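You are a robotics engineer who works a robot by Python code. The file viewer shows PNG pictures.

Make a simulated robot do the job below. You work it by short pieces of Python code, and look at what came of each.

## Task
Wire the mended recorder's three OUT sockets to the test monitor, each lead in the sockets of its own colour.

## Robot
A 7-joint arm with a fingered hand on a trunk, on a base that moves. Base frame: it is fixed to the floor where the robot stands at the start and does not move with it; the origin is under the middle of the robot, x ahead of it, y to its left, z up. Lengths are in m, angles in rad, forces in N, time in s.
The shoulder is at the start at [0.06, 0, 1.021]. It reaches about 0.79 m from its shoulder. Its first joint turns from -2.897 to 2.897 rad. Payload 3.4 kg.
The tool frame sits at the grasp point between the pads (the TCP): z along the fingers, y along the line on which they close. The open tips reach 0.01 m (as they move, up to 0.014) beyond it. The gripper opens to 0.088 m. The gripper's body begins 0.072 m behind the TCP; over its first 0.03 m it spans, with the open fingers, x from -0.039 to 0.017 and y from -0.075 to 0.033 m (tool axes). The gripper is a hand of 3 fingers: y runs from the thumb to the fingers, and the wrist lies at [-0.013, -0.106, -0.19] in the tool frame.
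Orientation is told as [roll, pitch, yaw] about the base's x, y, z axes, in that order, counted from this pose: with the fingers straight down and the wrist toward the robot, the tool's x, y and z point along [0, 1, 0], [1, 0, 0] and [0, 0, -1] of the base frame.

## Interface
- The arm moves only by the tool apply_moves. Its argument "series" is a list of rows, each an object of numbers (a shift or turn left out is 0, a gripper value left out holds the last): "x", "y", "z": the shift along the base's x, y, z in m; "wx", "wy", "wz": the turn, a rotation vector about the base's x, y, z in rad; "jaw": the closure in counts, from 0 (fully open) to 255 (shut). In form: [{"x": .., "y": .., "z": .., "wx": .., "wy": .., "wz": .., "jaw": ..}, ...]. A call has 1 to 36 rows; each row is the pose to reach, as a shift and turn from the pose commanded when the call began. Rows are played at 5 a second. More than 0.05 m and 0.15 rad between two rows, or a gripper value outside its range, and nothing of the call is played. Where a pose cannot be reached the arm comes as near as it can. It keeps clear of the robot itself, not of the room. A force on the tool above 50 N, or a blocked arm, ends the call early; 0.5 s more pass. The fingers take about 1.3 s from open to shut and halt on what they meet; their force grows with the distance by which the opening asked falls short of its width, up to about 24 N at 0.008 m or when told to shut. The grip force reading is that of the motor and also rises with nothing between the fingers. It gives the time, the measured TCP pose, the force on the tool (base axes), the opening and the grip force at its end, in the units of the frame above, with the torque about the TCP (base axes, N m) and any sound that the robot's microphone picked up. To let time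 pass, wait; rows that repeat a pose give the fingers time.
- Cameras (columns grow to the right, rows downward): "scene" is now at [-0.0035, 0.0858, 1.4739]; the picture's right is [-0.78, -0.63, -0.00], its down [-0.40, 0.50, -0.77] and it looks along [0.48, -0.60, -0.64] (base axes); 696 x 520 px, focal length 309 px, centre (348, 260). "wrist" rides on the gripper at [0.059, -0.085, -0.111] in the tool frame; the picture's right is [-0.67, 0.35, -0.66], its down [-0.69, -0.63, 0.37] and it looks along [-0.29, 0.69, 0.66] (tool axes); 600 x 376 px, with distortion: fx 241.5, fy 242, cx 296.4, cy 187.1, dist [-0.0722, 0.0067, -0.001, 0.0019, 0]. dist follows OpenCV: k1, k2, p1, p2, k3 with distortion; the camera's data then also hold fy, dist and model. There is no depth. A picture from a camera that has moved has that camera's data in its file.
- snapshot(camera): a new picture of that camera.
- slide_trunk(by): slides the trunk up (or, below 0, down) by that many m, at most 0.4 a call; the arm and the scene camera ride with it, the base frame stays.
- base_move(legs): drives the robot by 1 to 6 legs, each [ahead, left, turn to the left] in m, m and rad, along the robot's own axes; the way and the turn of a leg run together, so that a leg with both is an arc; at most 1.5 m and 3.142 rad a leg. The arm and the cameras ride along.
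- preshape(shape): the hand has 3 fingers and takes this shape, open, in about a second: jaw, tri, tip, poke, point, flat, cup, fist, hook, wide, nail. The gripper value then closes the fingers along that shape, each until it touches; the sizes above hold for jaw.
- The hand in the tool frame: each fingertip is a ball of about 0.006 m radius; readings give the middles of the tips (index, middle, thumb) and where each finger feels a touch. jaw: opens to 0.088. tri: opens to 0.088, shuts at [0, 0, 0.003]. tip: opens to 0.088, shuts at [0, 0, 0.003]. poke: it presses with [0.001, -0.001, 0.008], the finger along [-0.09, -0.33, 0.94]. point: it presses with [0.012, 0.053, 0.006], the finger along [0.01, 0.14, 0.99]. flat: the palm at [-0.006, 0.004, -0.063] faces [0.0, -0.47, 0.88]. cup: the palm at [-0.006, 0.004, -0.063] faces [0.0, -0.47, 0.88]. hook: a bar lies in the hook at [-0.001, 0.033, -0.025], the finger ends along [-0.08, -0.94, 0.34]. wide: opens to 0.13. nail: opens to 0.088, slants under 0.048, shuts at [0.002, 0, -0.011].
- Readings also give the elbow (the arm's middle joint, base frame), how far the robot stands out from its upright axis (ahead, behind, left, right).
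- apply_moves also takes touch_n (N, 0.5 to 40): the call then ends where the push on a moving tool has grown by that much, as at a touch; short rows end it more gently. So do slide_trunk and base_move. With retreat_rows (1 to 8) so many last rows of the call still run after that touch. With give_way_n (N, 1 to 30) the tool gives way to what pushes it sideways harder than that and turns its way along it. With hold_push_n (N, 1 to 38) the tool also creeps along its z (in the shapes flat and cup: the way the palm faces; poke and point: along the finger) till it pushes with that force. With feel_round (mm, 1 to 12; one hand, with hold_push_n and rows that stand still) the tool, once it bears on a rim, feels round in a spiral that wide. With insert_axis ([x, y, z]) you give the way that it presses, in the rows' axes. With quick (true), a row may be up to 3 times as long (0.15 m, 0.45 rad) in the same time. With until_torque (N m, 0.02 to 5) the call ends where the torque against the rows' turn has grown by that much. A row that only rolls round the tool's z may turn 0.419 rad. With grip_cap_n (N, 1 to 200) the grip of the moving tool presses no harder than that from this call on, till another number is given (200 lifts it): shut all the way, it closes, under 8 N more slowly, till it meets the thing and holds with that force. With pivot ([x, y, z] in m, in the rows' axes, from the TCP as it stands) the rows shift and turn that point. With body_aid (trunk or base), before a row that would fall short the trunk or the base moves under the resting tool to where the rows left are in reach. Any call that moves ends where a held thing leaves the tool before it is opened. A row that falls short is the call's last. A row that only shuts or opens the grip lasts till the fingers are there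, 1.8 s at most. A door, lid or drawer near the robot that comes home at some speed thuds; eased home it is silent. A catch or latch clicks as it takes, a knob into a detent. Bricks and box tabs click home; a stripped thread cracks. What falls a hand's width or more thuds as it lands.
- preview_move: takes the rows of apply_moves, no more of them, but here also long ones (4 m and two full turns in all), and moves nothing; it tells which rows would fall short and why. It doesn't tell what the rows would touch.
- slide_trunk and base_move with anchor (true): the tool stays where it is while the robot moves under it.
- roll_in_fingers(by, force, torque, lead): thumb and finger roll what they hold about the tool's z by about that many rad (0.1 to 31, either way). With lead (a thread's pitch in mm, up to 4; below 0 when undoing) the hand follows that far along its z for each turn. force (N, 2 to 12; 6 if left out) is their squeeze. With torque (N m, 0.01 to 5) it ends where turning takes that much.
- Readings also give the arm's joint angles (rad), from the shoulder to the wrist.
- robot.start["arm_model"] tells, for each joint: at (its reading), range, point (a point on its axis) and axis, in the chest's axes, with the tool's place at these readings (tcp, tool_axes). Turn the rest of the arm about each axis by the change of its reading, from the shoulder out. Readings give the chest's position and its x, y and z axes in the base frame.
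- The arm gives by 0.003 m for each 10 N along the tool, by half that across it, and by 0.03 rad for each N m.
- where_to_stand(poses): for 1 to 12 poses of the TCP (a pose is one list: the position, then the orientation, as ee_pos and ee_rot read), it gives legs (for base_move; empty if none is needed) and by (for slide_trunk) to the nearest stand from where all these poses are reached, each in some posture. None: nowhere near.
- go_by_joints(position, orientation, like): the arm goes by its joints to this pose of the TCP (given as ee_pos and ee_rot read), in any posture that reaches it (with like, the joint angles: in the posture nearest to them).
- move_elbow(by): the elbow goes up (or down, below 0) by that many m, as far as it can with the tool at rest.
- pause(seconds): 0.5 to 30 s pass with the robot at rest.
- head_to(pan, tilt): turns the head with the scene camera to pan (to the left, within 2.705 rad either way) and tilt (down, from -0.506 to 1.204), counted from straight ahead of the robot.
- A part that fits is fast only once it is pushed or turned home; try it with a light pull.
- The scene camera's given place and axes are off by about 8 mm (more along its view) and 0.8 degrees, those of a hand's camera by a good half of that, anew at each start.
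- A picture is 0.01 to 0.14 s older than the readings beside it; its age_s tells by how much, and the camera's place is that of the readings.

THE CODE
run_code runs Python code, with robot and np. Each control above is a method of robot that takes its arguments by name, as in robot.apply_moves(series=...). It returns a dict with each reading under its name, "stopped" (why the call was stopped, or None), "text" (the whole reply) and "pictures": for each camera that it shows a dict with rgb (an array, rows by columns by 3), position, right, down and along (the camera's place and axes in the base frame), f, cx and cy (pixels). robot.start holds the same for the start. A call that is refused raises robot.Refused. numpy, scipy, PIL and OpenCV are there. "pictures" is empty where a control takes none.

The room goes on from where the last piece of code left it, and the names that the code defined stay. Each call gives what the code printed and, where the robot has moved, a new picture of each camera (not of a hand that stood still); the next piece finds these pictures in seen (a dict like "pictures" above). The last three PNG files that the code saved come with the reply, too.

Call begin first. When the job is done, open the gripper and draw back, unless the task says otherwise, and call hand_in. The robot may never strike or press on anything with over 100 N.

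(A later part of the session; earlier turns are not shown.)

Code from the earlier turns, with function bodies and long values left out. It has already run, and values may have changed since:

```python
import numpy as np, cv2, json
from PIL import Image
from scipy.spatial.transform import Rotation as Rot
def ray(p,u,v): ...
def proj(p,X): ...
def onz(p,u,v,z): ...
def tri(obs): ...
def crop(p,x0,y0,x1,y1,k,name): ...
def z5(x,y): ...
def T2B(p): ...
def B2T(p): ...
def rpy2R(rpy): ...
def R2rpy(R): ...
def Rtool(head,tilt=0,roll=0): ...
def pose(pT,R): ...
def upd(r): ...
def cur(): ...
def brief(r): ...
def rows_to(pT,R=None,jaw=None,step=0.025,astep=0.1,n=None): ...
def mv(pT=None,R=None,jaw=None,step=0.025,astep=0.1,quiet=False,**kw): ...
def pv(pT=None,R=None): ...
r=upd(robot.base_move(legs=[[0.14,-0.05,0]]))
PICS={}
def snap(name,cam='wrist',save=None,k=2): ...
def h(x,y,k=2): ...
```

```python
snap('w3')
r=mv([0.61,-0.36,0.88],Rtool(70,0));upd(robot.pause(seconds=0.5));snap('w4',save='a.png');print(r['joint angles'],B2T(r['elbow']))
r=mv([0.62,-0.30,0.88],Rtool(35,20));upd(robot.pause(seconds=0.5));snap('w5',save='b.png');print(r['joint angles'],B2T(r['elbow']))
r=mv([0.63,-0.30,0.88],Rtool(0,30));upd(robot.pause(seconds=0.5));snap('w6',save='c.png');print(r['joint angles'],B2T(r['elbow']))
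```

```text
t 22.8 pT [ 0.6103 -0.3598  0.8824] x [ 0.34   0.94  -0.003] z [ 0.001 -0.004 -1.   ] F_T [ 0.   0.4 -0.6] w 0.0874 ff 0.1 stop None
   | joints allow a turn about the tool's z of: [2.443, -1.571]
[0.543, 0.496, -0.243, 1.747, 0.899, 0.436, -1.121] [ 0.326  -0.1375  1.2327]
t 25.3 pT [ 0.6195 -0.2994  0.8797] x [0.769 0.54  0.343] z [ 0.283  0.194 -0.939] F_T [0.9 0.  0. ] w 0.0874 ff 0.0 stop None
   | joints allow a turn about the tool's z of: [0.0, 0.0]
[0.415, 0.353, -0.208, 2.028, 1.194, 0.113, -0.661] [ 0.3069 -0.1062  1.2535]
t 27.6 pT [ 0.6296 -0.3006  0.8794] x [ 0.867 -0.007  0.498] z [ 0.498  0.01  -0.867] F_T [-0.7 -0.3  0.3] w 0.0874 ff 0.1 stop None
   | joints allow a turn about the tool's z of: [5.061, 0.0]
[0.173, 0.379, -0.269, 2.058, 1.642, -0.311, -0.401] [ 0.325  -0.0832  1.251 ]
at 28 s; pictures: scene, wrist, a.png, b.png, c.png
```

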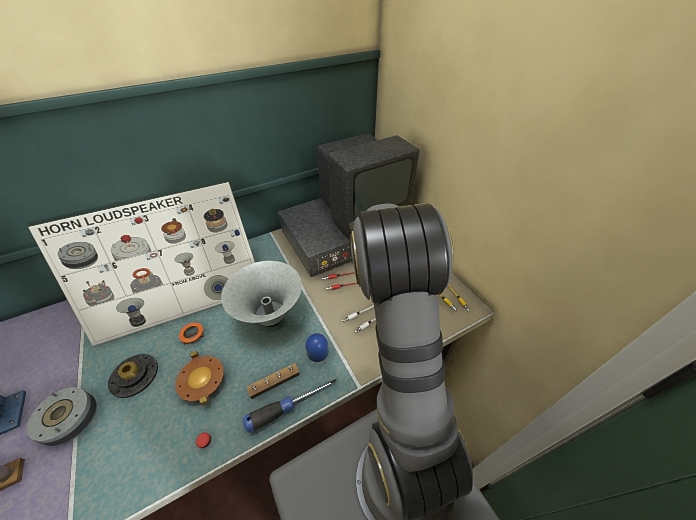

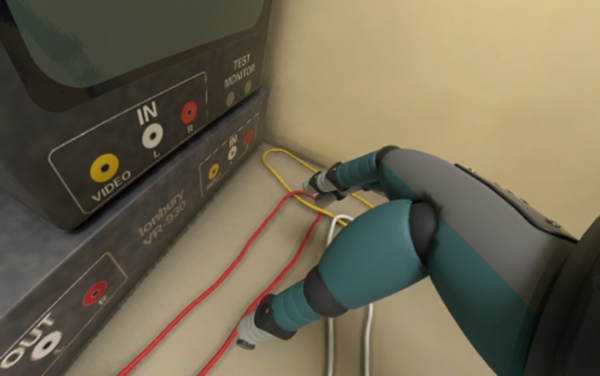

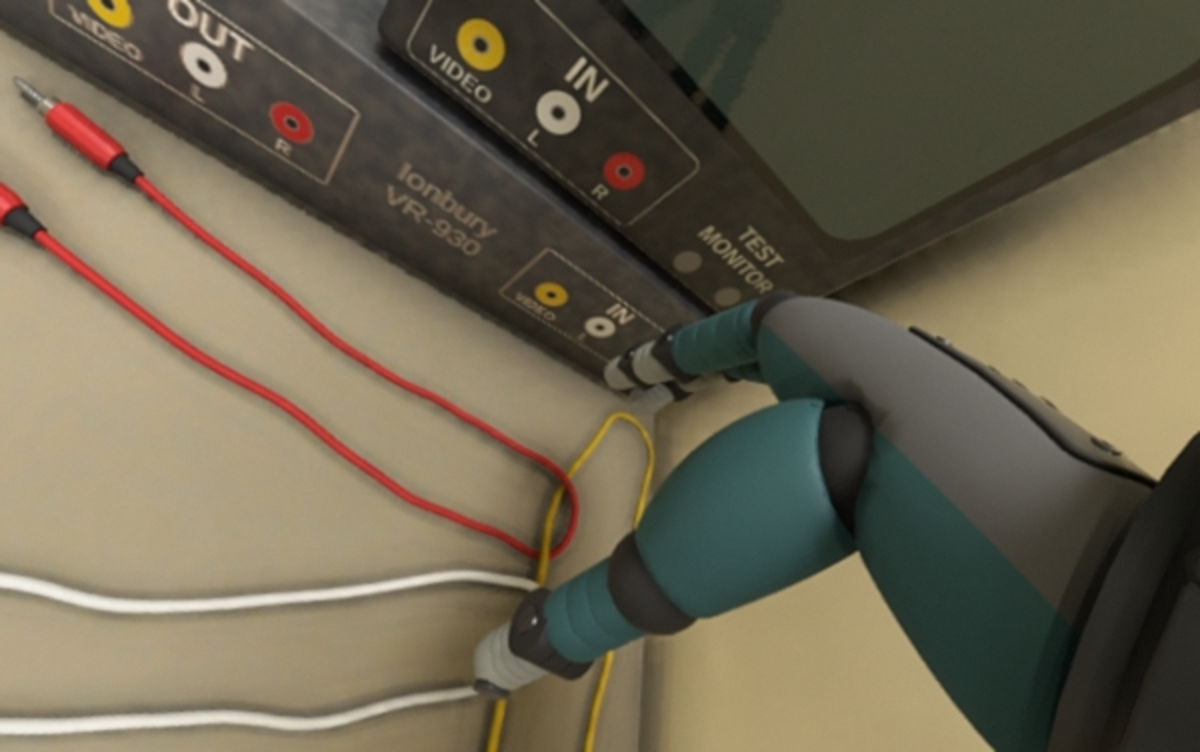

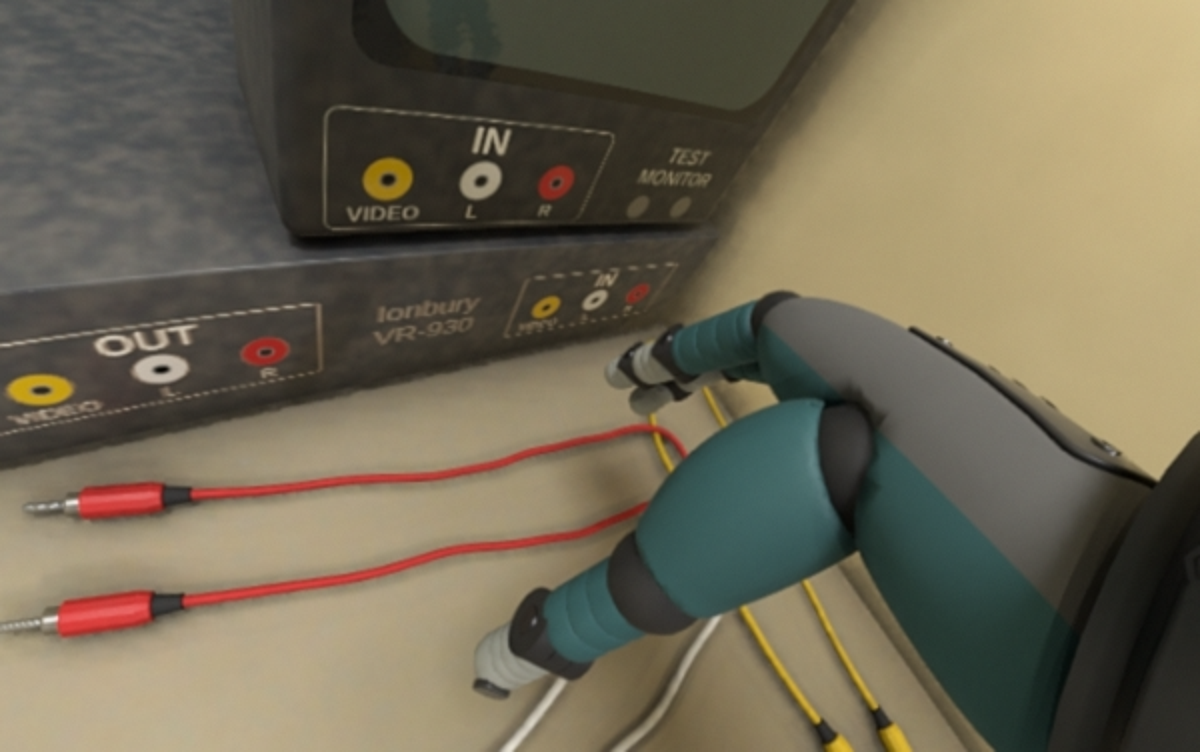

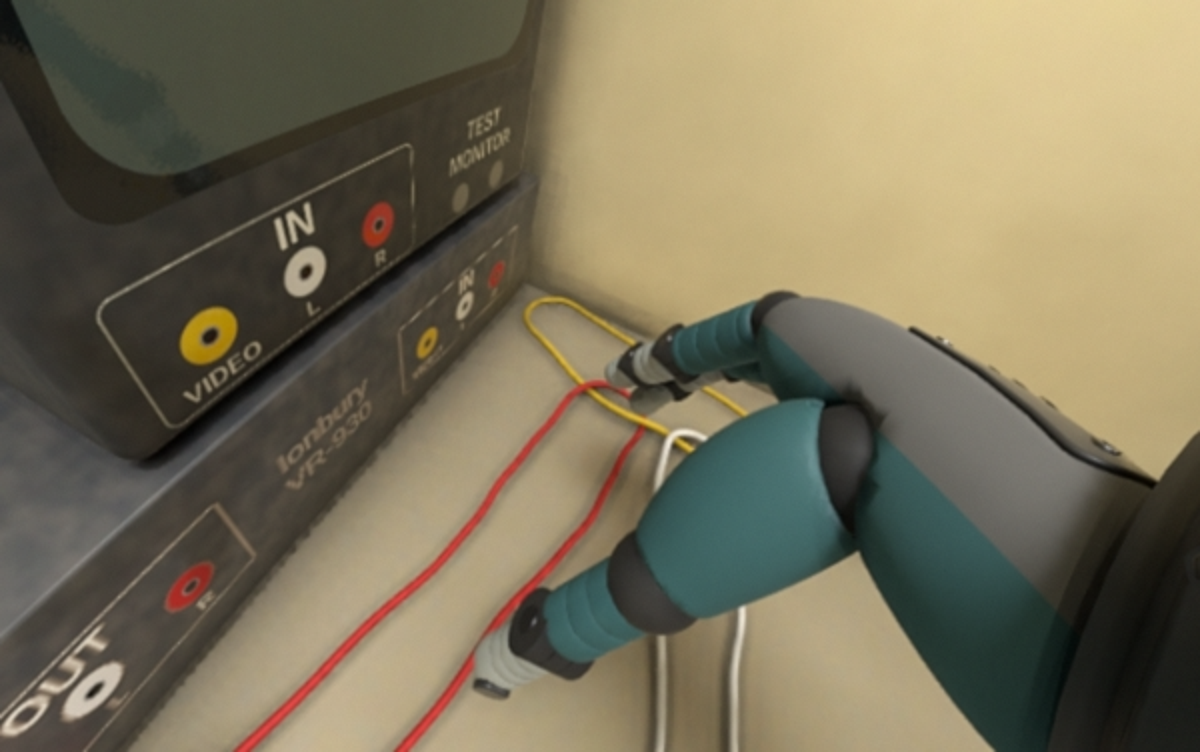

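```python
from scipy.optimize import least_squares
def refine(p,u,v,r=3):
    # centroid of the dark hole near (u,v)
    im=p['rgb'].astype(float).max(2)
    for _ in range(3):
        x0,y0=int(round(u)),int(round(v))
        ys,xs=np.mgrid[y0-r-1:y0+r+2,x0-r-1:x0+r+2]
        P=im[ys,xs];m=(xs-u)**2+(ys-v)**2<=r*r
        hi=np.percentile(P[m],65);w=np.clip(hi-P,0,None)*m
        u,v=(w*xs).sum()/w.sum(),(w*ys).sum()/w.sum()
    return u,v
OBS={ 'w1':dict(oY=(544,216),oW=(581,258),oR=(616,297),mY=(753,289)),
 'w2':dict(oY=(547,218),oW=(596,274),oR=(642,327)),
 'w3':dict(oY=(501,212),oW=(542,257),oR=(581,301),mY=(728,290)),
 'w4':dict(oW=(204,66),oR=(291,122),mY=(480,45),mW=(558,112),mR=(623,171),iY=(551,294),iW=(599,327)),
 'w5':dict(oY=(40,390),oW=(160,369),oR=(264,351),mY=(388,179),mW=(481,181),mR=(556,183),iY=(545,307),iW=(594,300)),
 'w6':dict(oW=(92,691),oR=(189,587),mY=(209,336),mW=(305,272),mR=(377,225),iY=(427,343),iW=(464,306))}
OB=[]
for n,d in OBS.items():
    for k,q in d.items():
        u,v=h(*q);u2,v2=refine(PICS[n],u,v,3 if k[0]=='m' and n in('w4','w5','w6') else 2)
        if np.hypot(u2-u,v2-v)>1: print('moved',n,k,u2-u,v2-v);u2,v2=u,v
        OB.append((n,k,u2,v2))
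def corr(p,c):
    q=dict(p);Rc=np.stack([p['right'],p['down'],p['along']],1)
    U,_,Vt=np.linalg.svd(Rc);Rc=U@Vt
    q['position']=p['position']+Rc@c[:3];Rn=Rc@Rot.from_rotvec(c[3:6]).as_matrix()
    q['right'],q['down'],q['along']=Rn.T
    return q
def bundle(OB,fixcam=False):
    keys=sorted({o[1] for o in OB})
    X0=[tri([(PICS[n],u,v) for n,k,u,v in OB if k==kk])[0] for kk in keys]
    def res(x):
        c=x[:6];X=dict(zip(keys,x[6:].reshape(-1,3)));cs={n:corr(PICS[n],c) for n in {o[0] for o in OB}}
        return np.concatenate([ (proj(cs[n],X[k])-(u,v))/0.4 for n,k,u,v in OB]+[c[:3]/0.004,c[3:]/0.008])
    sol=least_squares(res,np.r_[np.zeros(6),np.ravel(X0)],x_scale=0.001)
    cov=np.linalg.inv(sol.jac.T@sol.jac);sd=np.sqrt(np.diag(cov))
    print('cam',sol.x[:6],sd[:6],'rms',np.sqrt(np.mean((sol.fun[:-6]*0.4)**2)))
    for i,k in enumerate(keys): print(k,B2T(sol.x[6+3*i:9+3*i]),sd[6+3*i:9+3*i])
    return sol.x[:6],{k:B2T(sol.x[6+3*i:9+3*i]) for i,k in enumerate(keys)},sol
CC,SOCK,sol=bundle(OB)
for n,p in PICS.items():
    Rc=np.stack([p['right'],p['down'],p['along']],1)
    print(n,p['tR'].T@(p['position']-p['tp']),Rot.from_matrix(p['tR'].T@Rc).as_rotvec())
```

```text
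cam [-0.0032 -0.0054  0.0072  0.0038  0.0049 -0.0013] [0.0006 0.0007 0.0011 0.002  0.0022 0.0021] rms 0.4434939778940363
iW [ 0.7319 -0.402   0.8251] [0.0007 0.0015 0.0019]
iY [ 0.732  -0.3675  0.8253] [0.0007 0.0012 0.0018]
mR [ 0.7371 -0.3464  0.8996] [0.0006 0.001  0.0014]
mW [ 0.7371 -0.312   0.8997] [0.0006 0.0008 0.0014]
mY [ 0.7373 -0.2779  0.8997] [0.0005 0.0006 0.0013]
oR [ 0.7331 -0.2348  0.8248] [0.0005 0.0006 0.0013]
oW [ 0.7339 -0.2004  0.8243] [0.0006 0.0006 0.0013]
oY [ 0.7352 -0.1659  0.8236] [0.0009 0.0006 0.0012]
w0 [ 0.0574 -0.0846 -0.1108] [-0.7264  0.8174  2.2816]
w1 [ 0.0584 -0.0838 -0.1111] [-0.7267  0.8148  2.2846]
w2 [ 0.06   -0.0826 -0.1103] [-0.7243  0.8187  2.2843]
w3 [ 0.0583 -0.0835 -0.112 ] [-0.7258  0.8146  2.2853]
w4 [ 0.0586 -0.0837 -0.1101] [-0.7268  0.8201  2.2834]
w5 [ 0.0598 -0.083  -0.1109] [-0.7243  0.8162  2.2812]
w6 [ 0.0596 -0.0853 -0.1092] [-0.7252  0.8189  2.2831]
at 28 s; pictures: none, as the robot has not moved
```

```python
def camR(p):
    U,_,Vt=np.linalg.svd(np.stack([p['right'],p['down'],p['along']],1));return U@Vt
MT=np.mean([p['tR'].T@(p['position']-p['tp']) for p in PICS.values()],0)
MR=Rot.from_matrix([p['tR'].T@camR(p) for p in PICS.values()]).mean().as_matrix()
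print(MT,MR.T)
import copy
keep=PICS
PICS={}
for n,p in keep.items():
    q=dict(p);q['position']=p['tp']+p['tR']@MT;q['right'],q['down'],q['along']=(p['tR']@MR).T;PICS[n]=q
_=bundle(OB)
PICS=keep
C=lambda n: corr(PICS[n],CC)
for nm,obs in dict(r1tip=[('w1',477,243),('w2',453,253),('w4',15,80),('w5',23,508)],
  r1front=[('w1',492,266),('w2',474,285),('w4',54,112),('w5',80,503)],
  r1back=[('w1',511,296),('w2',503,327),('w4',116,159),('w5',164,497)],
  r1boot=[('w1',521,309),('w2',515,345),('w4',139,179),('w5',192,494)],
  r2front=[('w1',445,286),('w2',408,316),('w5',59,620)],
  r2back=[('w1',469,320),('w2',443,364),('w5',152,606)],
  r2boot=[('w1',479,335),('w2',455,383),('w4',41,235),('w5',184,601)]).items():
    X,e=tri([(C(n),*h(x,y)) for n,x,y in obs]);print(nm,B2T(X),e)
crop(PICS['w2'],10,220,150,330,8,'a.png')
crop(PICS['w5'],0,220,140,330,8,'b.png')
crop(PICS['w6'],70,110,210,210,8,'c.png')
```

```text
[ 0.0589 -0.0838 -0.1106] [[-0.6701  0.3484 -0.6555]
 [-0.6852 -0.6299  0.3656]
 [-0.2855  0.6941  0.6608]]
cam [-0.0018 -0.0071  0.002  -0.0001  0.0112 -0.0032] [0.0006 0.0007 0.0011 0.002  0.0022 0.0021] rms 0.22916910437198293
iW [ 0.7252 -0.3977  0.8341] [0.0007 0.0015 0.0019]
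iY [ 0.7256 -0.3642  0.834 ] [0.0007 0.0012 0.0018]
mR [ 0.7311 -0.3433  0.9067] [0.0006 0.001  0.0014]
mW [ 0.7315 -0.3098  0.9065] [0.0006 0.0008 0.0014]
mY [ 0.7322 -0.2764  0.9062] [0.0005 0.0007 0.0013]
oR [ 0.7281 -0.2343  0.8322] [0.0005 0.0006 0.0013]
oW [ 0.7293 -0.2002  0.8311] [0.0006 0.0006 0.0013]
oY [ 0.7301 -0.1664  0.8305] [0.0009 0.0006 0.0012]
r1tip [ 0.7126 -0.1481  0.7876] [0.0013, 0.0008, 0.0003, 0.001]
r1front [ 0.7081 -0.1646  0.7878] [0.0014, 0.0008, 0.0006, 0.0014]
r1back [ 0.7051 -0.1879  0.784 ] [0.0004, 0.0002, 0.0008, 0.0009]
r1boot [ 0.7025 -0.1978  0.7841] [0.0001, 0.0004, 0.0003, 0.0003]
r2front [ 0.6701 -0.1549  0.7855] [0.0009, 0.0003, 0.0011]
r2back [ 0.6655 -0.1789  0.7836] [0.0002, 0.0003, 0.0003]
r2boot [ 0.663  -0.1883  0.7833] [0.0005, 0.0005, 0.0002, 0.0002]
at 28 s; pictures: a.png, b.png, c.png
```

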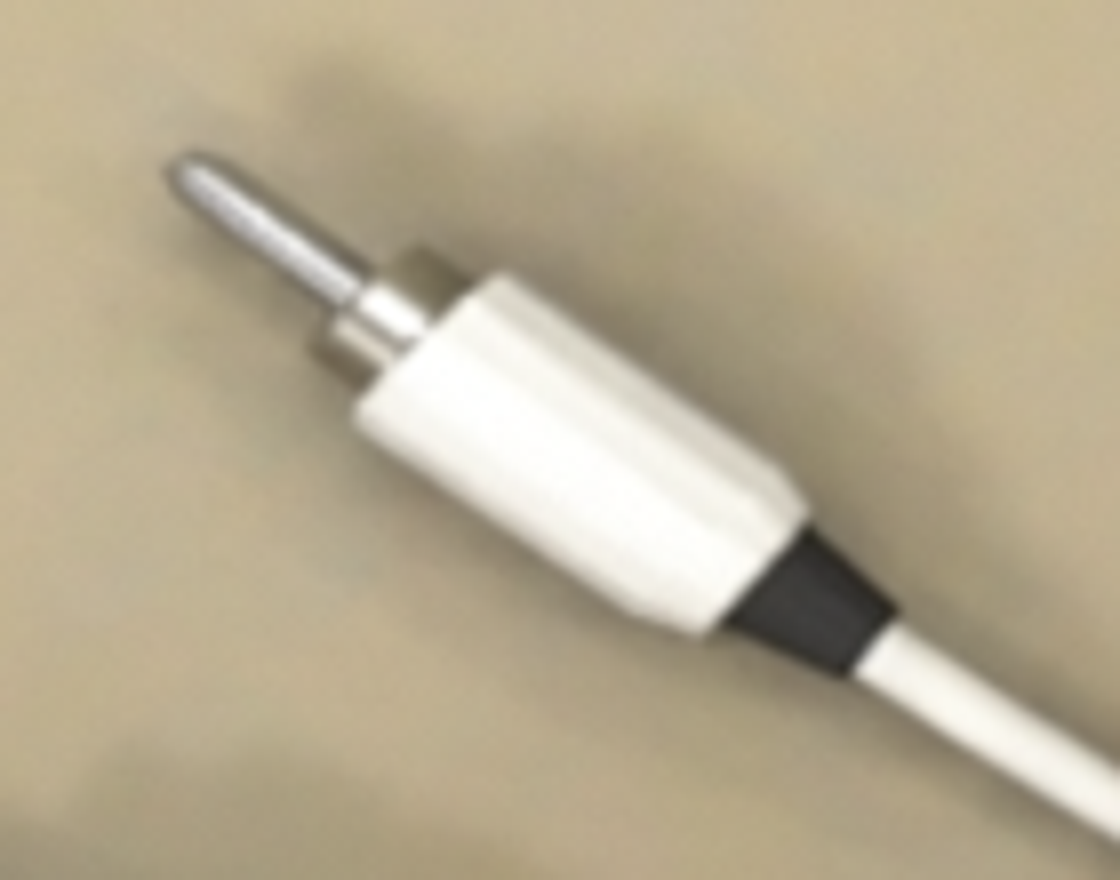

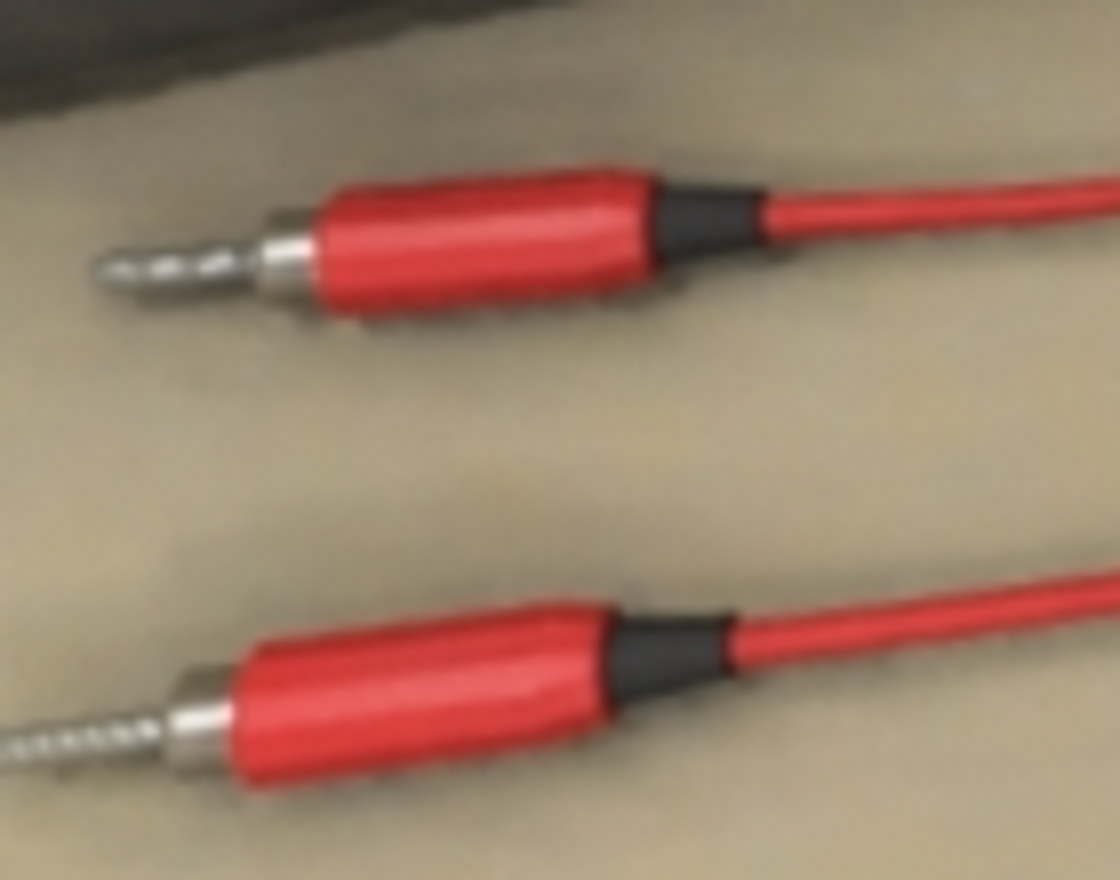

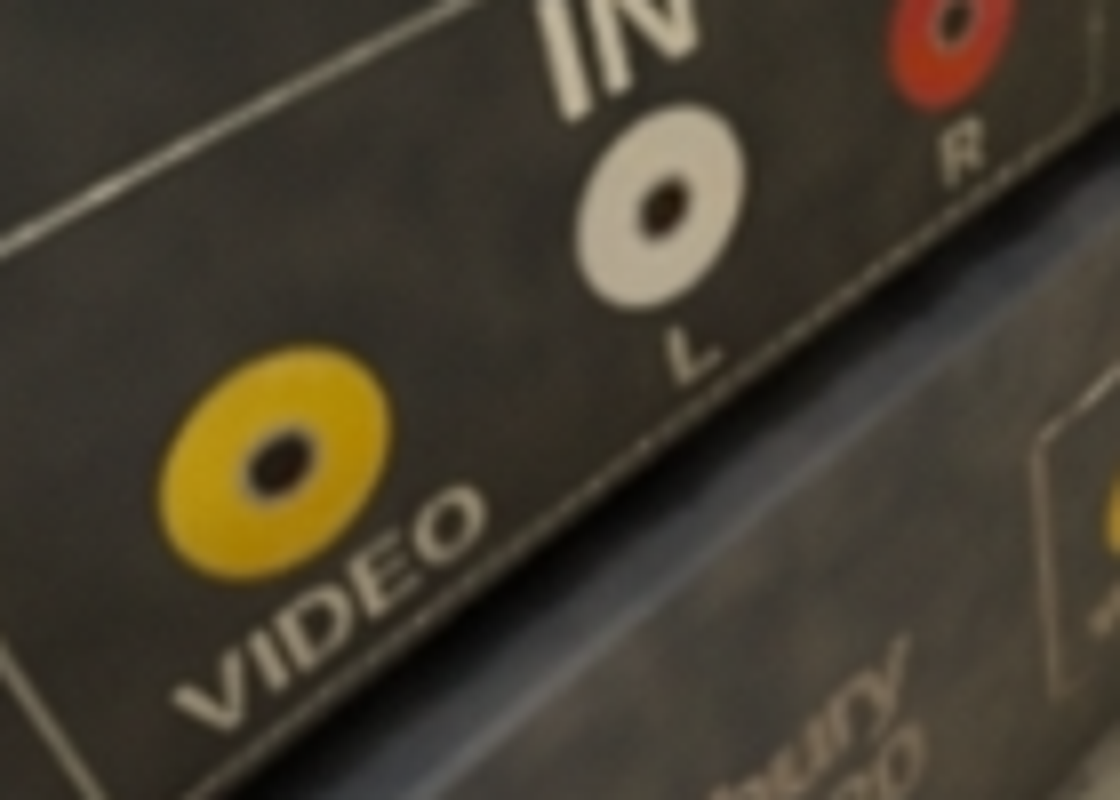

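```python
def fixpose(p):
    p['position0']=p['position'];p['R0']=camR(p)
    p['position']=p['tp']+p['tR']@MT;p['right'],p['down'],p['along']=(p['tR']@MR).T
    return p
for n in PICS: fixpose(PICS[n])
_snap=snap
def snap(name,cam='wrist',save=None,k=2):
    p=_snap(name,cam,save,k)
    if cam=='wrist': fixpose(p)
    return p
r=mv([0.58,-0.22,0.92],Rtool(60,20))
FT={}
tiles=[]
for shp in ['jaw','tri','tip','nail']:
    upd(robot.preshape(shape=shp));row=[]
    for j in [0,150,220,255]:
        r=upd(robot.apply_moves(series=[{'jaw':j}]*3))
        print(shp,j,r['width'],r['finger_force'],r['fingertips'])
        p=snap(f'f_{shp}_{j}');FT[(shp,j)]=r['fingertips']
        if j in(150,220): row.append(p['rgb'][130:340,220:520])
    tiles.append(np.hstack(row))
Image.fromarray(np.vstack(tiles)).resize((1200,1680),Image.BICUBIC).save('a.png')
```

```text
t 31.0 pT [ 0.5808 -0.2179  0.9206] x [0.465 0.816 0.342] z [ 0.174  0.294 -0.94 ] F_T [ 1.  -0.8 -0.9] w 0.0874 ff 0.2 stop None
   | joints allow a turn about the tool's z of: [0.175, -3.491]
jaw 0 0.0874 0.0 [[0.0054, 0.0487, 0.0018], [-0.0087, 0.0502, 0.003], [-0.0007, -0.0503, 0.0007]]
jaw 150 0.0362 0.1 [[0.0047, 0.0242, 0.0028], [-0.0089, 0.0239, 0.0027], [-0.0002, -0.0252, 0.0013]]
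jaw 220 0.0103 0.0 [[0.0049, 0.0111, 0.0028], [-0.0092, 0.0118, 0.0021], [0.0001, -0.0121, 0.0028]]
jaw 255 0.0 24.2 [[0.0055, 0.0028, 0.0021], [-0.0062, 0.0026, 0.0026], [0.0, -0.0011, 0.002]]
tri 0 0.0818 0.2 [[0.0076, 0.0494, 0.0009], [-0.0072, 0.05, 0.0039], [-0.0008, -0.05, 0.0011]]
tri 150 0.0351 0.1 [[0.0065, 0.0237, 0.0039], [-0.0067, 0.0241, 0.0043], [-0.0005, -0.0249, 0.0035]]
tri 220 0.0105 0.1 [[0.0069, 0.01, 0.0033], [-0.0069, 0.0116, 0.0037], [-0.0009, -0.0118, 0.002]]
tri 255 0.0 23.6 [[0.0026, -0.0007, 0.0011], [-0.0071, -0.0072, -0.0025], [-0.0018, 0.0096, -0.0027]]
tip 0 0.0826 0.0 [[-0.001, 0.0481, 0.0023], [-0.0068, -0.0032, -0.0404], [-0.0003, -0.0502, 0.0013]]
tip 150 0.0358 0.0 [[-0.0009, 0.0248, 0.0029], [-0.0068, -0.0032, -0.0404], [-0.0002, -0.024, 0.0021]]
tip 220 0.0122 0.0 [[0.0008, 0.0091, 0.0018], [-0.0078, -0.0029, -0.0401], [0.0005, -0.0088, 0.0007]]
tip 255 0.0 23.2 [[0.004, -0.0121, -0.004], [-0.0068, -0.0012, -0.0446], [-0.0039, 0.0087, -0.0043]]
nail 0 0.0809 0.0 [[0.0007, 0.0476, 0.0022], [-0.0066, -0.0033, -0.0401], [0.0003, -0.0505, 0.0009]]
nail 150 0.0373 0.0 [[0.0011, 0.0239, -0.011], [-0.0066, -0.0033, -0.0401], [0.0013, -0.0252, -0.0122]]
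nail 220 0.0111 0.0 [[0.0018, 0.0112, -0.0094], [-0.0066, -0.0033, -0.0401], [0.0018, -0.0121, -0.0118]]
nail 255 0.0003 23.9 [[0.0045, 0.0022, -0.0105], [-0.0074, -0.0033, -0.0449], [0.002, -0.005, -0.0115]]
at 58 s; pictures: scene, wrist, a.png
```

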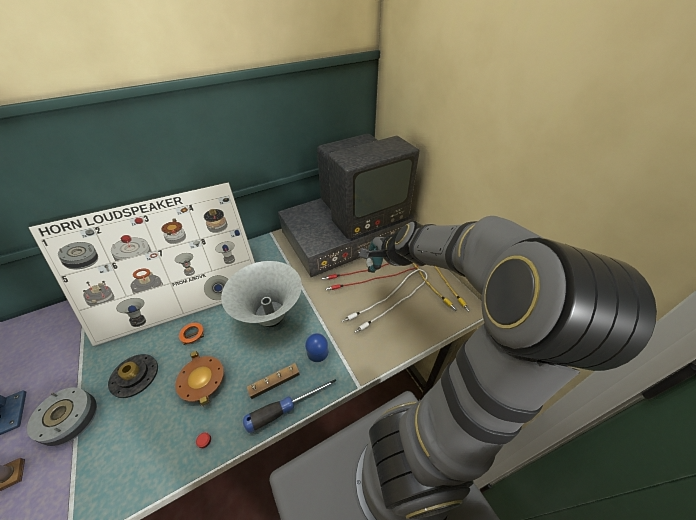

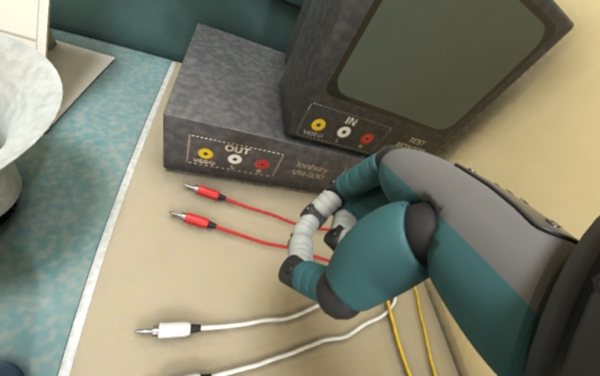

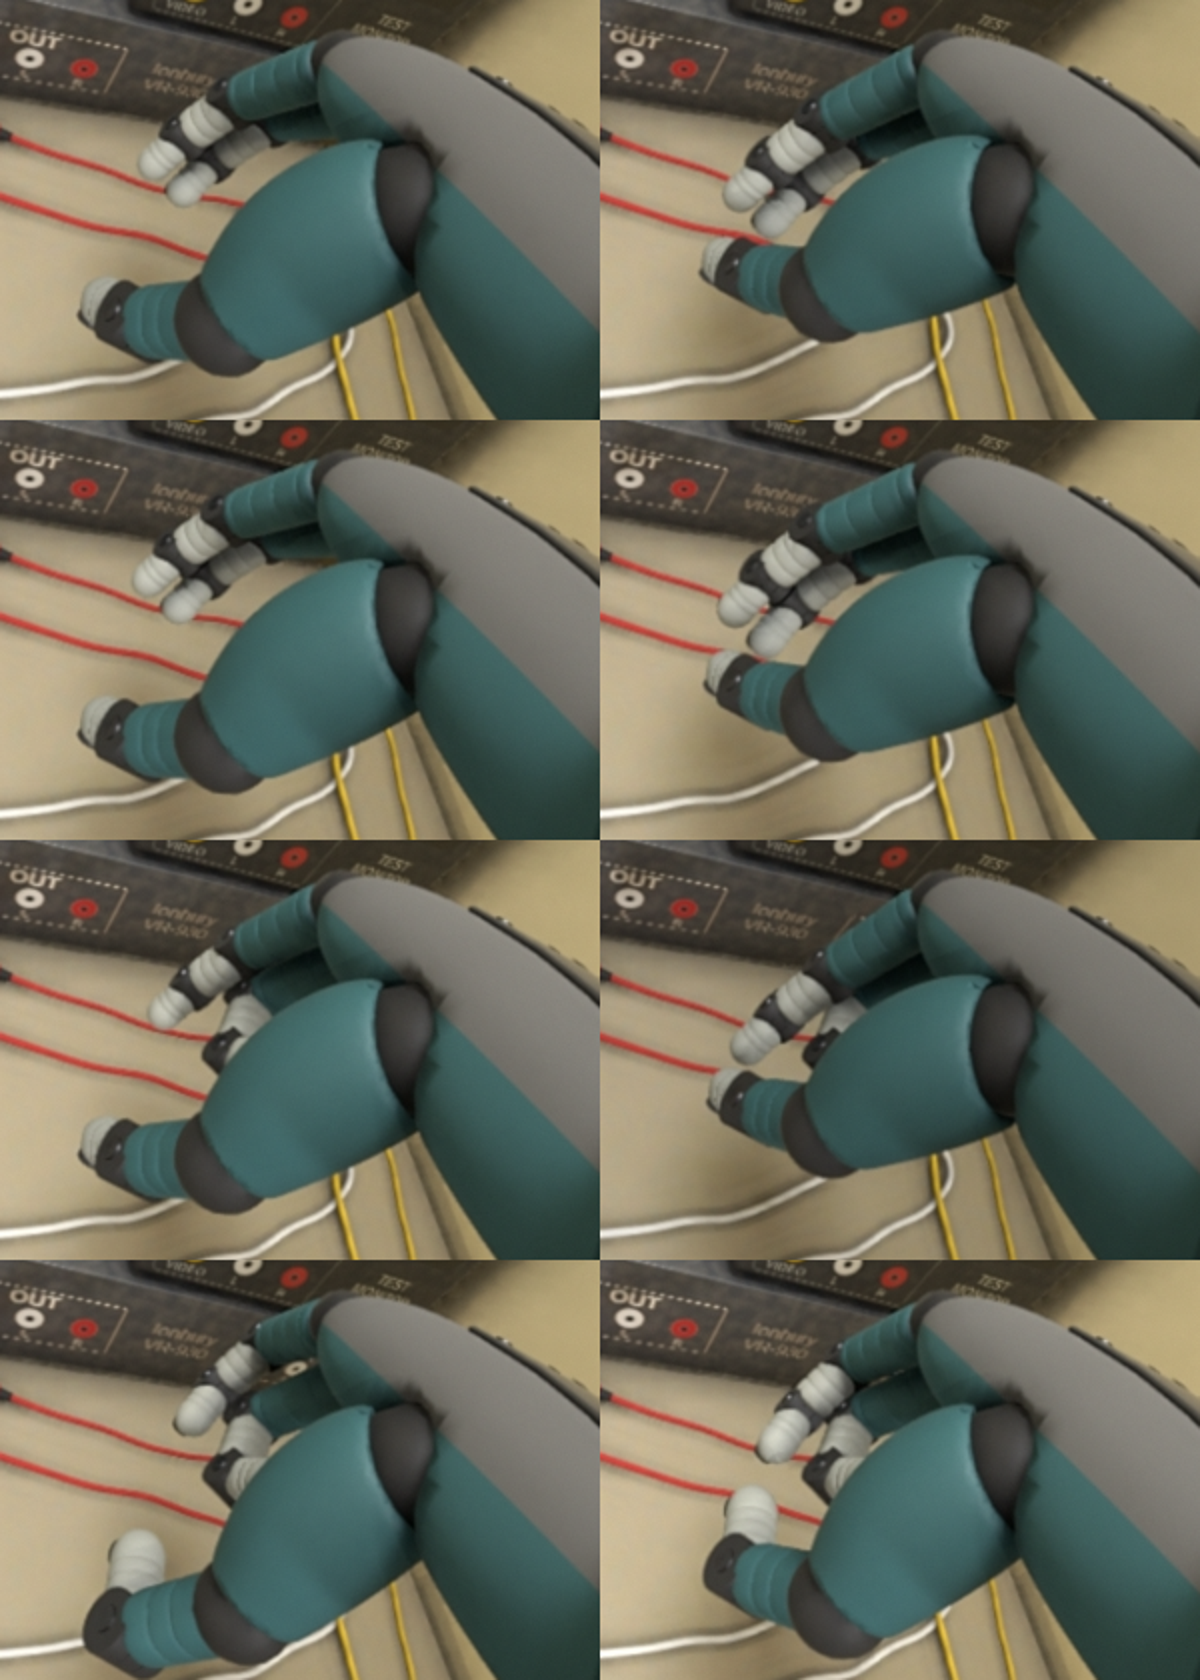

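```python
r=upd(robot.preshape(shape='jaw'));print(r['joint angles'],B2T(r['elbow']))
from PIL import ImageDraw
CC,SOCK,sol=bundle(OB)
def toolcam(c):
    p=dict(PICS['w1']);p['position']=MT.copy();p['right'],p['down'],p['along']=MR.T
    return corr(p,c)
def ftile(key,c,box=(225,160,365,360),k=5):
    p=PICS[f'f_{key[0]}_{key[1]}'];x0,y0,x1,y1=box
    im=Image.fromarray(p['rgb'][y0:y1,x0:x1]).resize(((x1-x0)*k,(y1-y0)*k),Image.BICUBIC);d=ImageDraw.Draw(im)
    for cc,col in [(np.zeros(6),'blue'),(c,'red')]:
        tc=toolcam(cc)
        for f in FT[key]:
            u,v=proj(tc,np.array(f));rr=0.006*241.5/((np.array(f)-tc['position'])@tc['along'])*k
            u=(u-x0+0.5)*k-0.5;v=(v-y0+0.5)*k-0.5
            d.ellipse([u-rr,v-rr,u+rr,v+rr],outline=col)
    return np.array(im)
Image.fromarray(np.hstack([ftile(('jaw',150),CC),ftile(('nail',150),CC)])).save('a.png')
Image.fromarray(np.hstack([ftile(('jaw',0),CC),ftile(('nail',220),CC)])).save('b.png')
```

```text
[1.876, 0.312, 1.337, 2.222, 0.271, 0.211, -0.264] [ 0.2026 -0.1448  1.2671]
cam [-0.0018 -0.0071  0.002  -0.0001  0.0112 -0.0032] [0.0006 0.0007 0.0011 0.002  0.0022 0.0021] rms 0.22916910437198293
iW [ 0.7252 -0.3977  0.8341] [0.0007 0.0015 0.0019]
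iY [ 0.7256 -0.3642  0.834 ] [0.0007 0.0012 0.0018]
mR [ 0.7311 -0.3433  0.9067] [0.0006 0.001  0.0014]
mW [ 0.7315 -0.3098  0.9065] [0.0006 0.0008 0.0014]
mY [ 0.7322 -0.2764  0.9062] [0.0005 0.0007 0.0013]
oR [ 0.7281 -0.2343  0.8322] [0.0005 0.0006 0.0013]
oW [ 0.7293 -0.2002  0.8311] [0.0006 0.0006 0.0013]
oY [ 0.7301 -0.1664  0.8305] [0.0009 0.0006 0.0012]
at 59 s; pictures: scene, wrist, a.png, b.png
```

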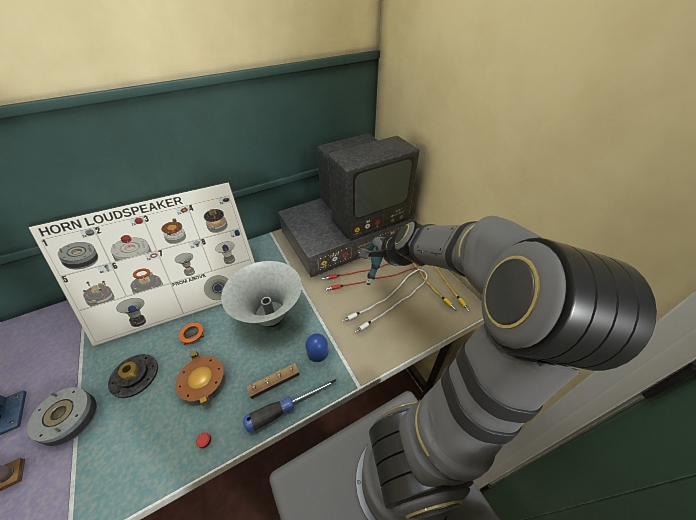

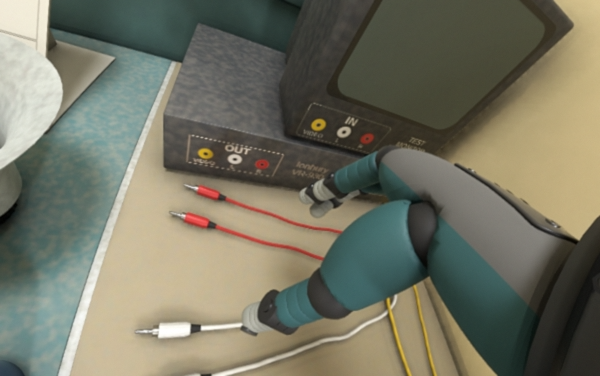

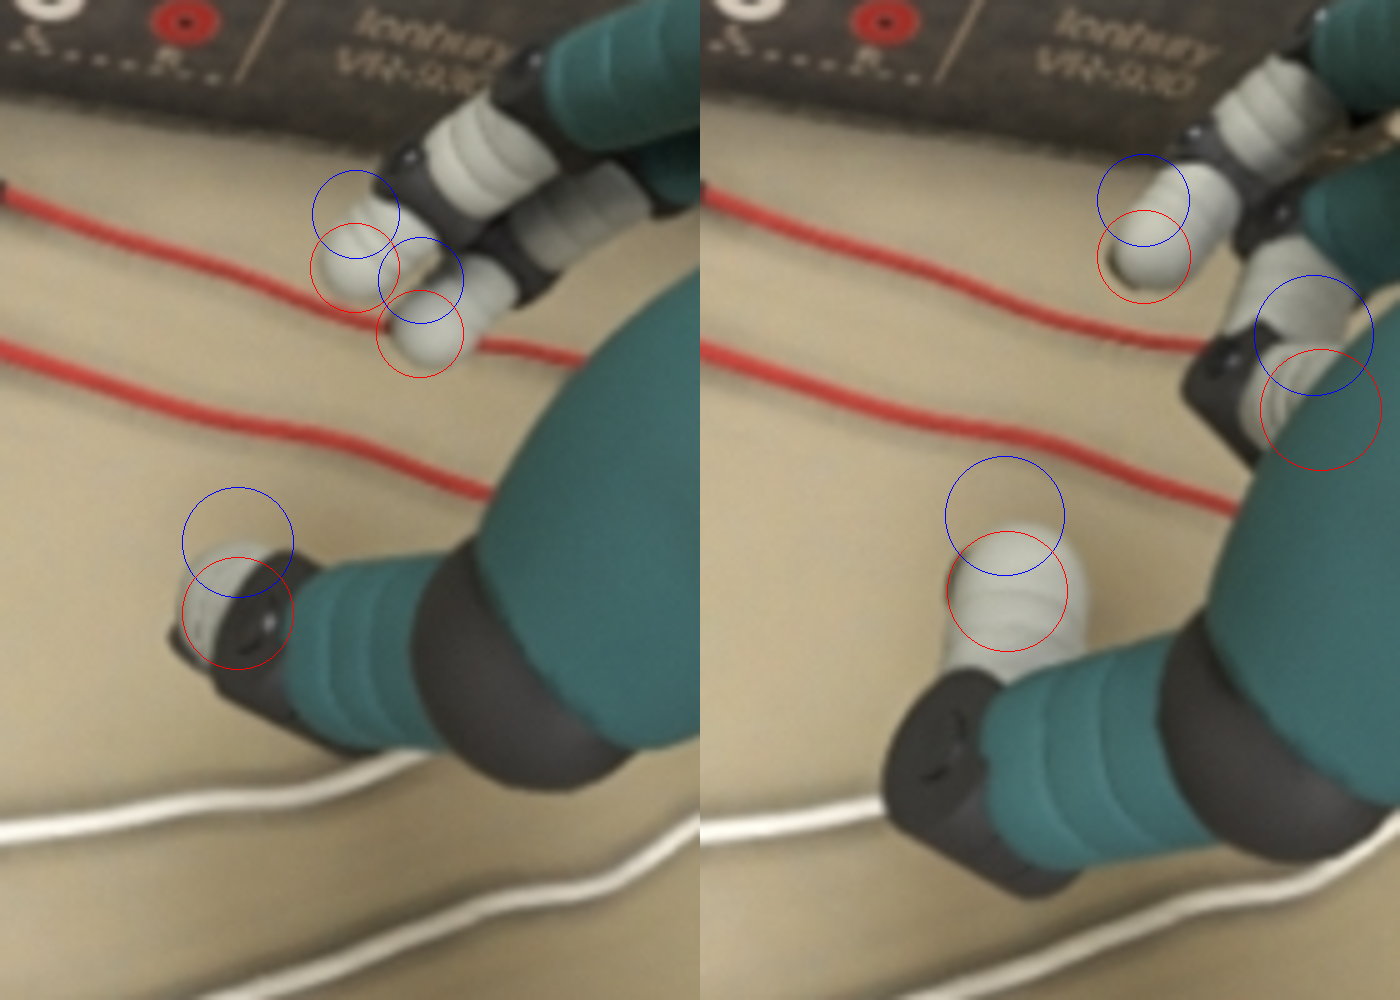

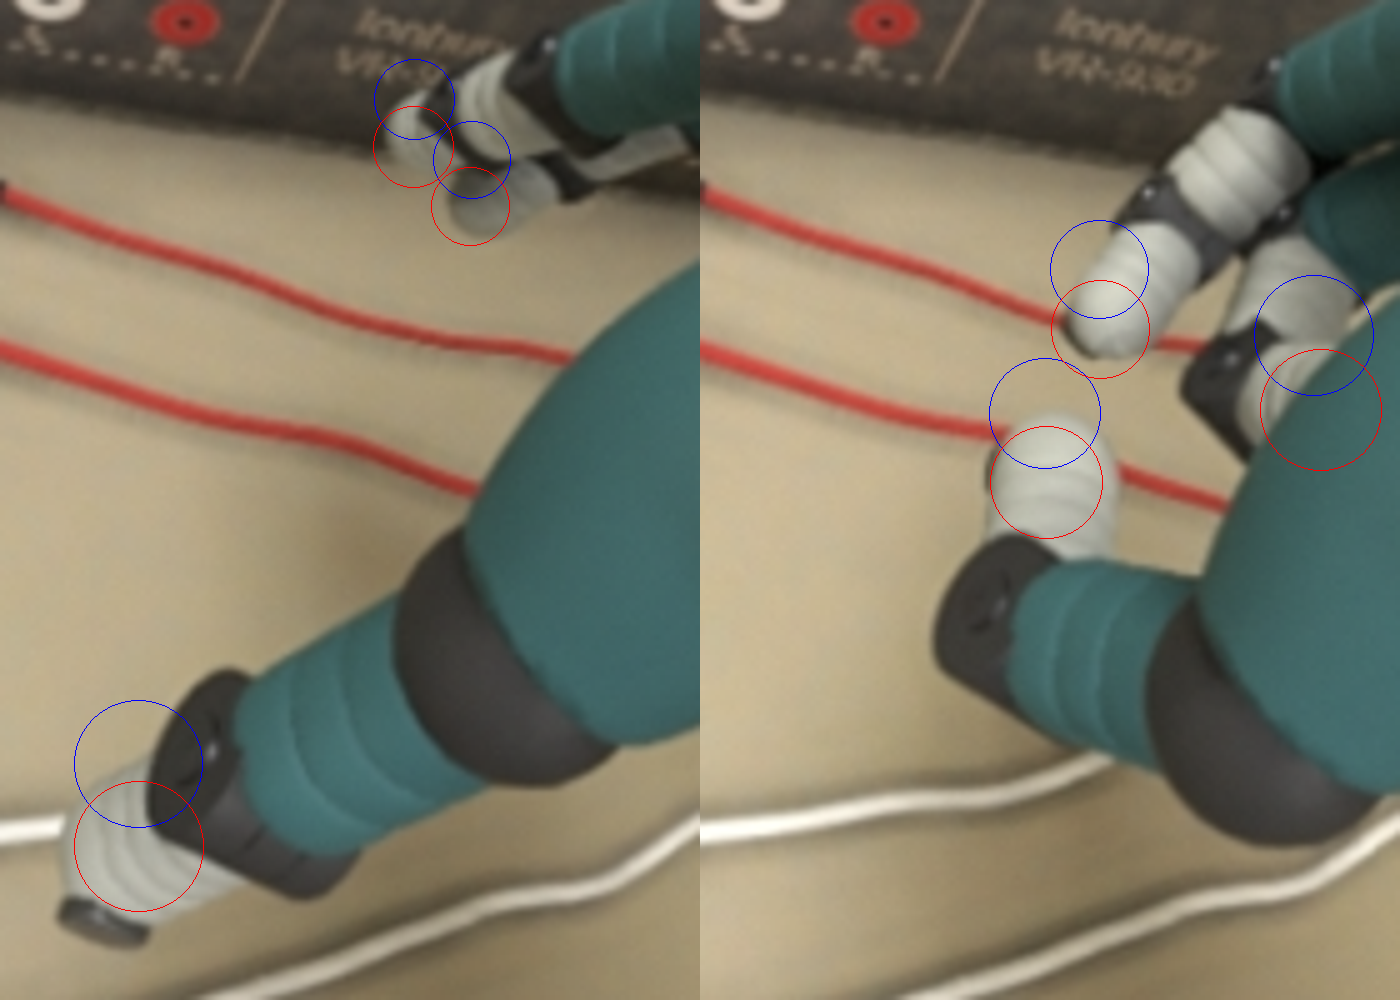

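```python
FOB=[]
for key,i,x,y in [(('jaw',150),0,359,264),(('jaw',150),1,427,331),(('nail',150),0,449,254),(('nail',150),2,318,586),(('nail',220),0,408,321),(('nail',220),2,352,476),(('jaw',0),2,132,848),(('jaw',0),1,481,202)]:
    FOB.append((np.array(FT[key][i]),225+(x+0.5)/5-0.5,160+(y+0.5)/5-0.5))
def bundle(OB,verbose=True):
    keys=sorted({o[1] for o in OB})
    X0=[tri([(PICS[n],u,v) for n,k,u,v in OB if k==kk])[0] for kk in keys]
    def res(x):
        c=x[:6];X=dict(zip(keys,x[6:].reshape(-1,3)));cs={n:corr(PICS[n],c) for n in {o[0] for o in OB}};tc=toolcam(c)
        return np.concatenate([ (proj(cs[n],X[k])-(u,v))/0.5 for n,k,u,v in OB]+[(proj(tc,f)-(u,v))/1.0 for f,u,v in FOB]+[c[:3]/0.004,c[3:]/0.008])
    sol=least_squares(res,np.r_[np.zeros(6),np.ravel(X0)],x_scale=0.001)
    cov=np.linalg.inv(sol.jac.T@sol.jac);sd=np.sqrt(np.diag(cov))
    print('cam',sol.x[:6],sd[:6],'rms',np.sqrt(np.mean((sol.fun[:2*len(OB)]*0.5)**2)),'fing',np.sqrt(np.mean(sol.fun[2*len(OB):-6]**2)))
    for i,k in enumerate(keys): print(k,B2T(sol.x[6+3*i:9+3*i]),sd[6+3*i:9+3*i])
    return sol.x[:6],{k:B2T(sol.x[6+3*i:9+3*i]) for i,k in enumerate(keys)},sol
def autosock(n,skip=()):
    p=C(n);out=[]
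    for k,X in SOCK.items():
        if k in skip: continue
        u,v=proj(p,T2B(X))
        dep=(T2B(X)-p['position'])@p['along']
        if dep>0.02 and 8<u<592 and 8<v<368 and not HANDMASK[int(v),int(u)]:
            r=3 if dep<0.18 else 2
            u2,v2=refine(p,u,v,r);u2,v2=refine(p,u2,v2,r)
            print(n,k,round(u2,1),round(v2,1),'d',round(u2-u,1),round(v2-v,1));out.append((n,k,u2,v2))
    return out
HANDMASK=np.zeros((376,600),np.uint8)
cv2.fillPoly(HANDMASK,[np.array([(292,185),(330,158),(385,138),(460,155),(600,235),(600,376),(490,376),(420,285),(330,325),(240,358),(230,320),(310,262),(325,235),(300,220)])],1)
snap('w7')
OB+=autosock('w7',skip=('iY','iW'))
CC,SOCK,sol=bundle(OB)
S=seen['scene']
print('hornpost',B2T(tri([(S,266,302),(C('w0'),118,49)])[0]))
print('blue top',B2T(tri([(S,317,345),(C('w0'),56,150)])[0]))
for z in (0.87,0.88,0.89,0.90):
    print(z,[B2T(onz(S,*q,z))[:2] for q in [(222,293),(302,287),(262,261),(268,321)]],[B2T(onz(C('w7'),*q,z))[:2] for q in [(62,92),(30,150)]], B2T(onz(C('w0'),192,50,z))[:2])
print('rec top-left',B2T(tri([(C('w7'),164,111),(C('w2'),266,31),(C('w1'),267,54)])[0]))
print('mon botleft',B2T(tri([(C('w7'),286,134),(C('w5'),146,118),(C('w6'),68,231)])[0]))
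```

```text
w7 mR 366.8 138.4 d 0.7 0.2
w7 mW 343.6 131.7 d 0.4 0.1
w7 mY 318.0 124.6 d 0.0 0.2
w7 oR 261.6 164.1 d -0.2 0.3
w7 oW 234.4 158.9 d 0.1 0.2
w7 oY 205.3 153.5 d 0.1 0.2
cam [-0.002  -0.0061  0.0033  0.002   0.009  -0.0038] [0.0003 0.0004 0.0005 0.0016 0.0018 0.002 ] rms 0.24429482310896877 fing 0.6991481891558606
iW [ 0.7264 -0.3987  0.8316] [0.0007 0.0017 0.0016]
iY [ 0.7267 -0.365   0.8316] [0.0007 0.0013 0.0015]
mR [ 0.732  -0.344   0.9047] [0.0006 0.0009 0.0008]
mW [ 0.7324 -0.3103  0.9045] [0.0006 0.0007 0.0008]
mY [ 0.733  -0.2767  0.9043] [0.0005 0.0005 0.0007]
oR [ 0.7285 -0.2343  0.8304] [0.0005 0.0004 0.0008]
oW [ 0.7295 -0.2003  0.8294] [0.0005 0.0004 0.0008]
oY [ 0.73   -0.1664  0.8292] [0.0009 0.0005 0.0009]
hornpost [0.6494 0.0224 0.8613]
blue top [ 0.5062 -0.0431  0.8184]
0.87 [array([0.7134, 0.1086]), array([ 0.6368, -0.0692]), array([ 0.7714, -0.0105]), array([0.5826, 0.0365])] [array([ 0.7346, -0.0334]), array([ 0.6633, -0.0405])] [ 0.7672 -0.0199]
0.88 [array([0.7041, 0.1079]), array([ 0.6287, -0.0669]), array([ 0.7611, -0.0092]), array([0.5755, 0.037 ])] [array([ 0.7225, -0.0406]), array([ 0.6553, -0.0473])] [ 0.7547 -0.0255]
0.89 [array([0.6947, 0.1072]), array([ 0.6207, -0.0647]), array([ 0.7507, -0.0079]), array([0.5683, 0.0375])] [array([ 0.7104, -0.0478]), array([ 0.6473, -0.0541])] [ 0.7423 -0.0311]
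0.9 [array([0.6854, 0.1065]), array([ 0.6126, -0.0624]), array([ 0.7404, -0.0067]), array([0.5612, 0.0379])] [array([ 0.6983, -0.055 ]), array([ 0.6393, -0.0609])] [ 0.7298 -0.0367]
rec top-left [ 0.7454 -0.1184  0.8641]
mon botleft [ 0.738  -0.2485  0.8778]
at 61 s; pictures: none, as the robot has not moved
```

```python
r=mv([0.56,-0.15,1.00],Rtool(80,15),jaw=205)
pv([0.50,0.06,1.15],Rtool(90,25))
r=mv([0.50,0.06,1.15],Rtool(90,25));print(r['joint angles'],B2T(r['elbow']))
upd(robot.head_to(pan=-0.25,tilt=0.65))
p=snap('s1','scene');print(proj(p,p['tp']))
u,v=proj(p,p['tp']+p['tR']@np.array([0,-0.05,-0.08])).astype(int)
crop(p,max(0,u-140),max(0,v-140),min(696,u+140),min(520,v+140),4,'a.png')
print(proj(p,p['tp']+p['tR']@MT)*4-np.array([u-140,v-140])*4)
```

```text
t 64.3 pT [ 0.5606 -0.1524  0.9998] x [0.167 0.953 0.254] z [ 0.048  0.25  -0.967] F_T [-0.4 -0.1  0.1] w 0.0173 ff 0.1 stop None
   | joints allow a turn about the tool's z of: [0.349, -2.618]
every row is in reach
fingertips at the last pose, as now bent (base frame): [[0.503, -0.122, 1.149], [0.499, -0.134, 1.143], [0.475, -0.117, 1.148]]
t 67.1 pT [0.4979 0.0607 1.1488] x [0.003 0.908 0.42 ] z [-0.004  0.42  -0.908] F_T [-0.3 -0.4  0.7] w 0.0181 ff 0.0 stop None
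   | joints allow a turn about the tool's z of: [1.92, -2.793]
[1.899, 0.815, 2.566, 2.061, -0.586, 1.049, 0.902] [ 0.1624 -0.2183  1.2196]
[308.1577 305.7001]
[433.2207 518.7234]
at 68 s; pictures: scene, wrist, a.png
```

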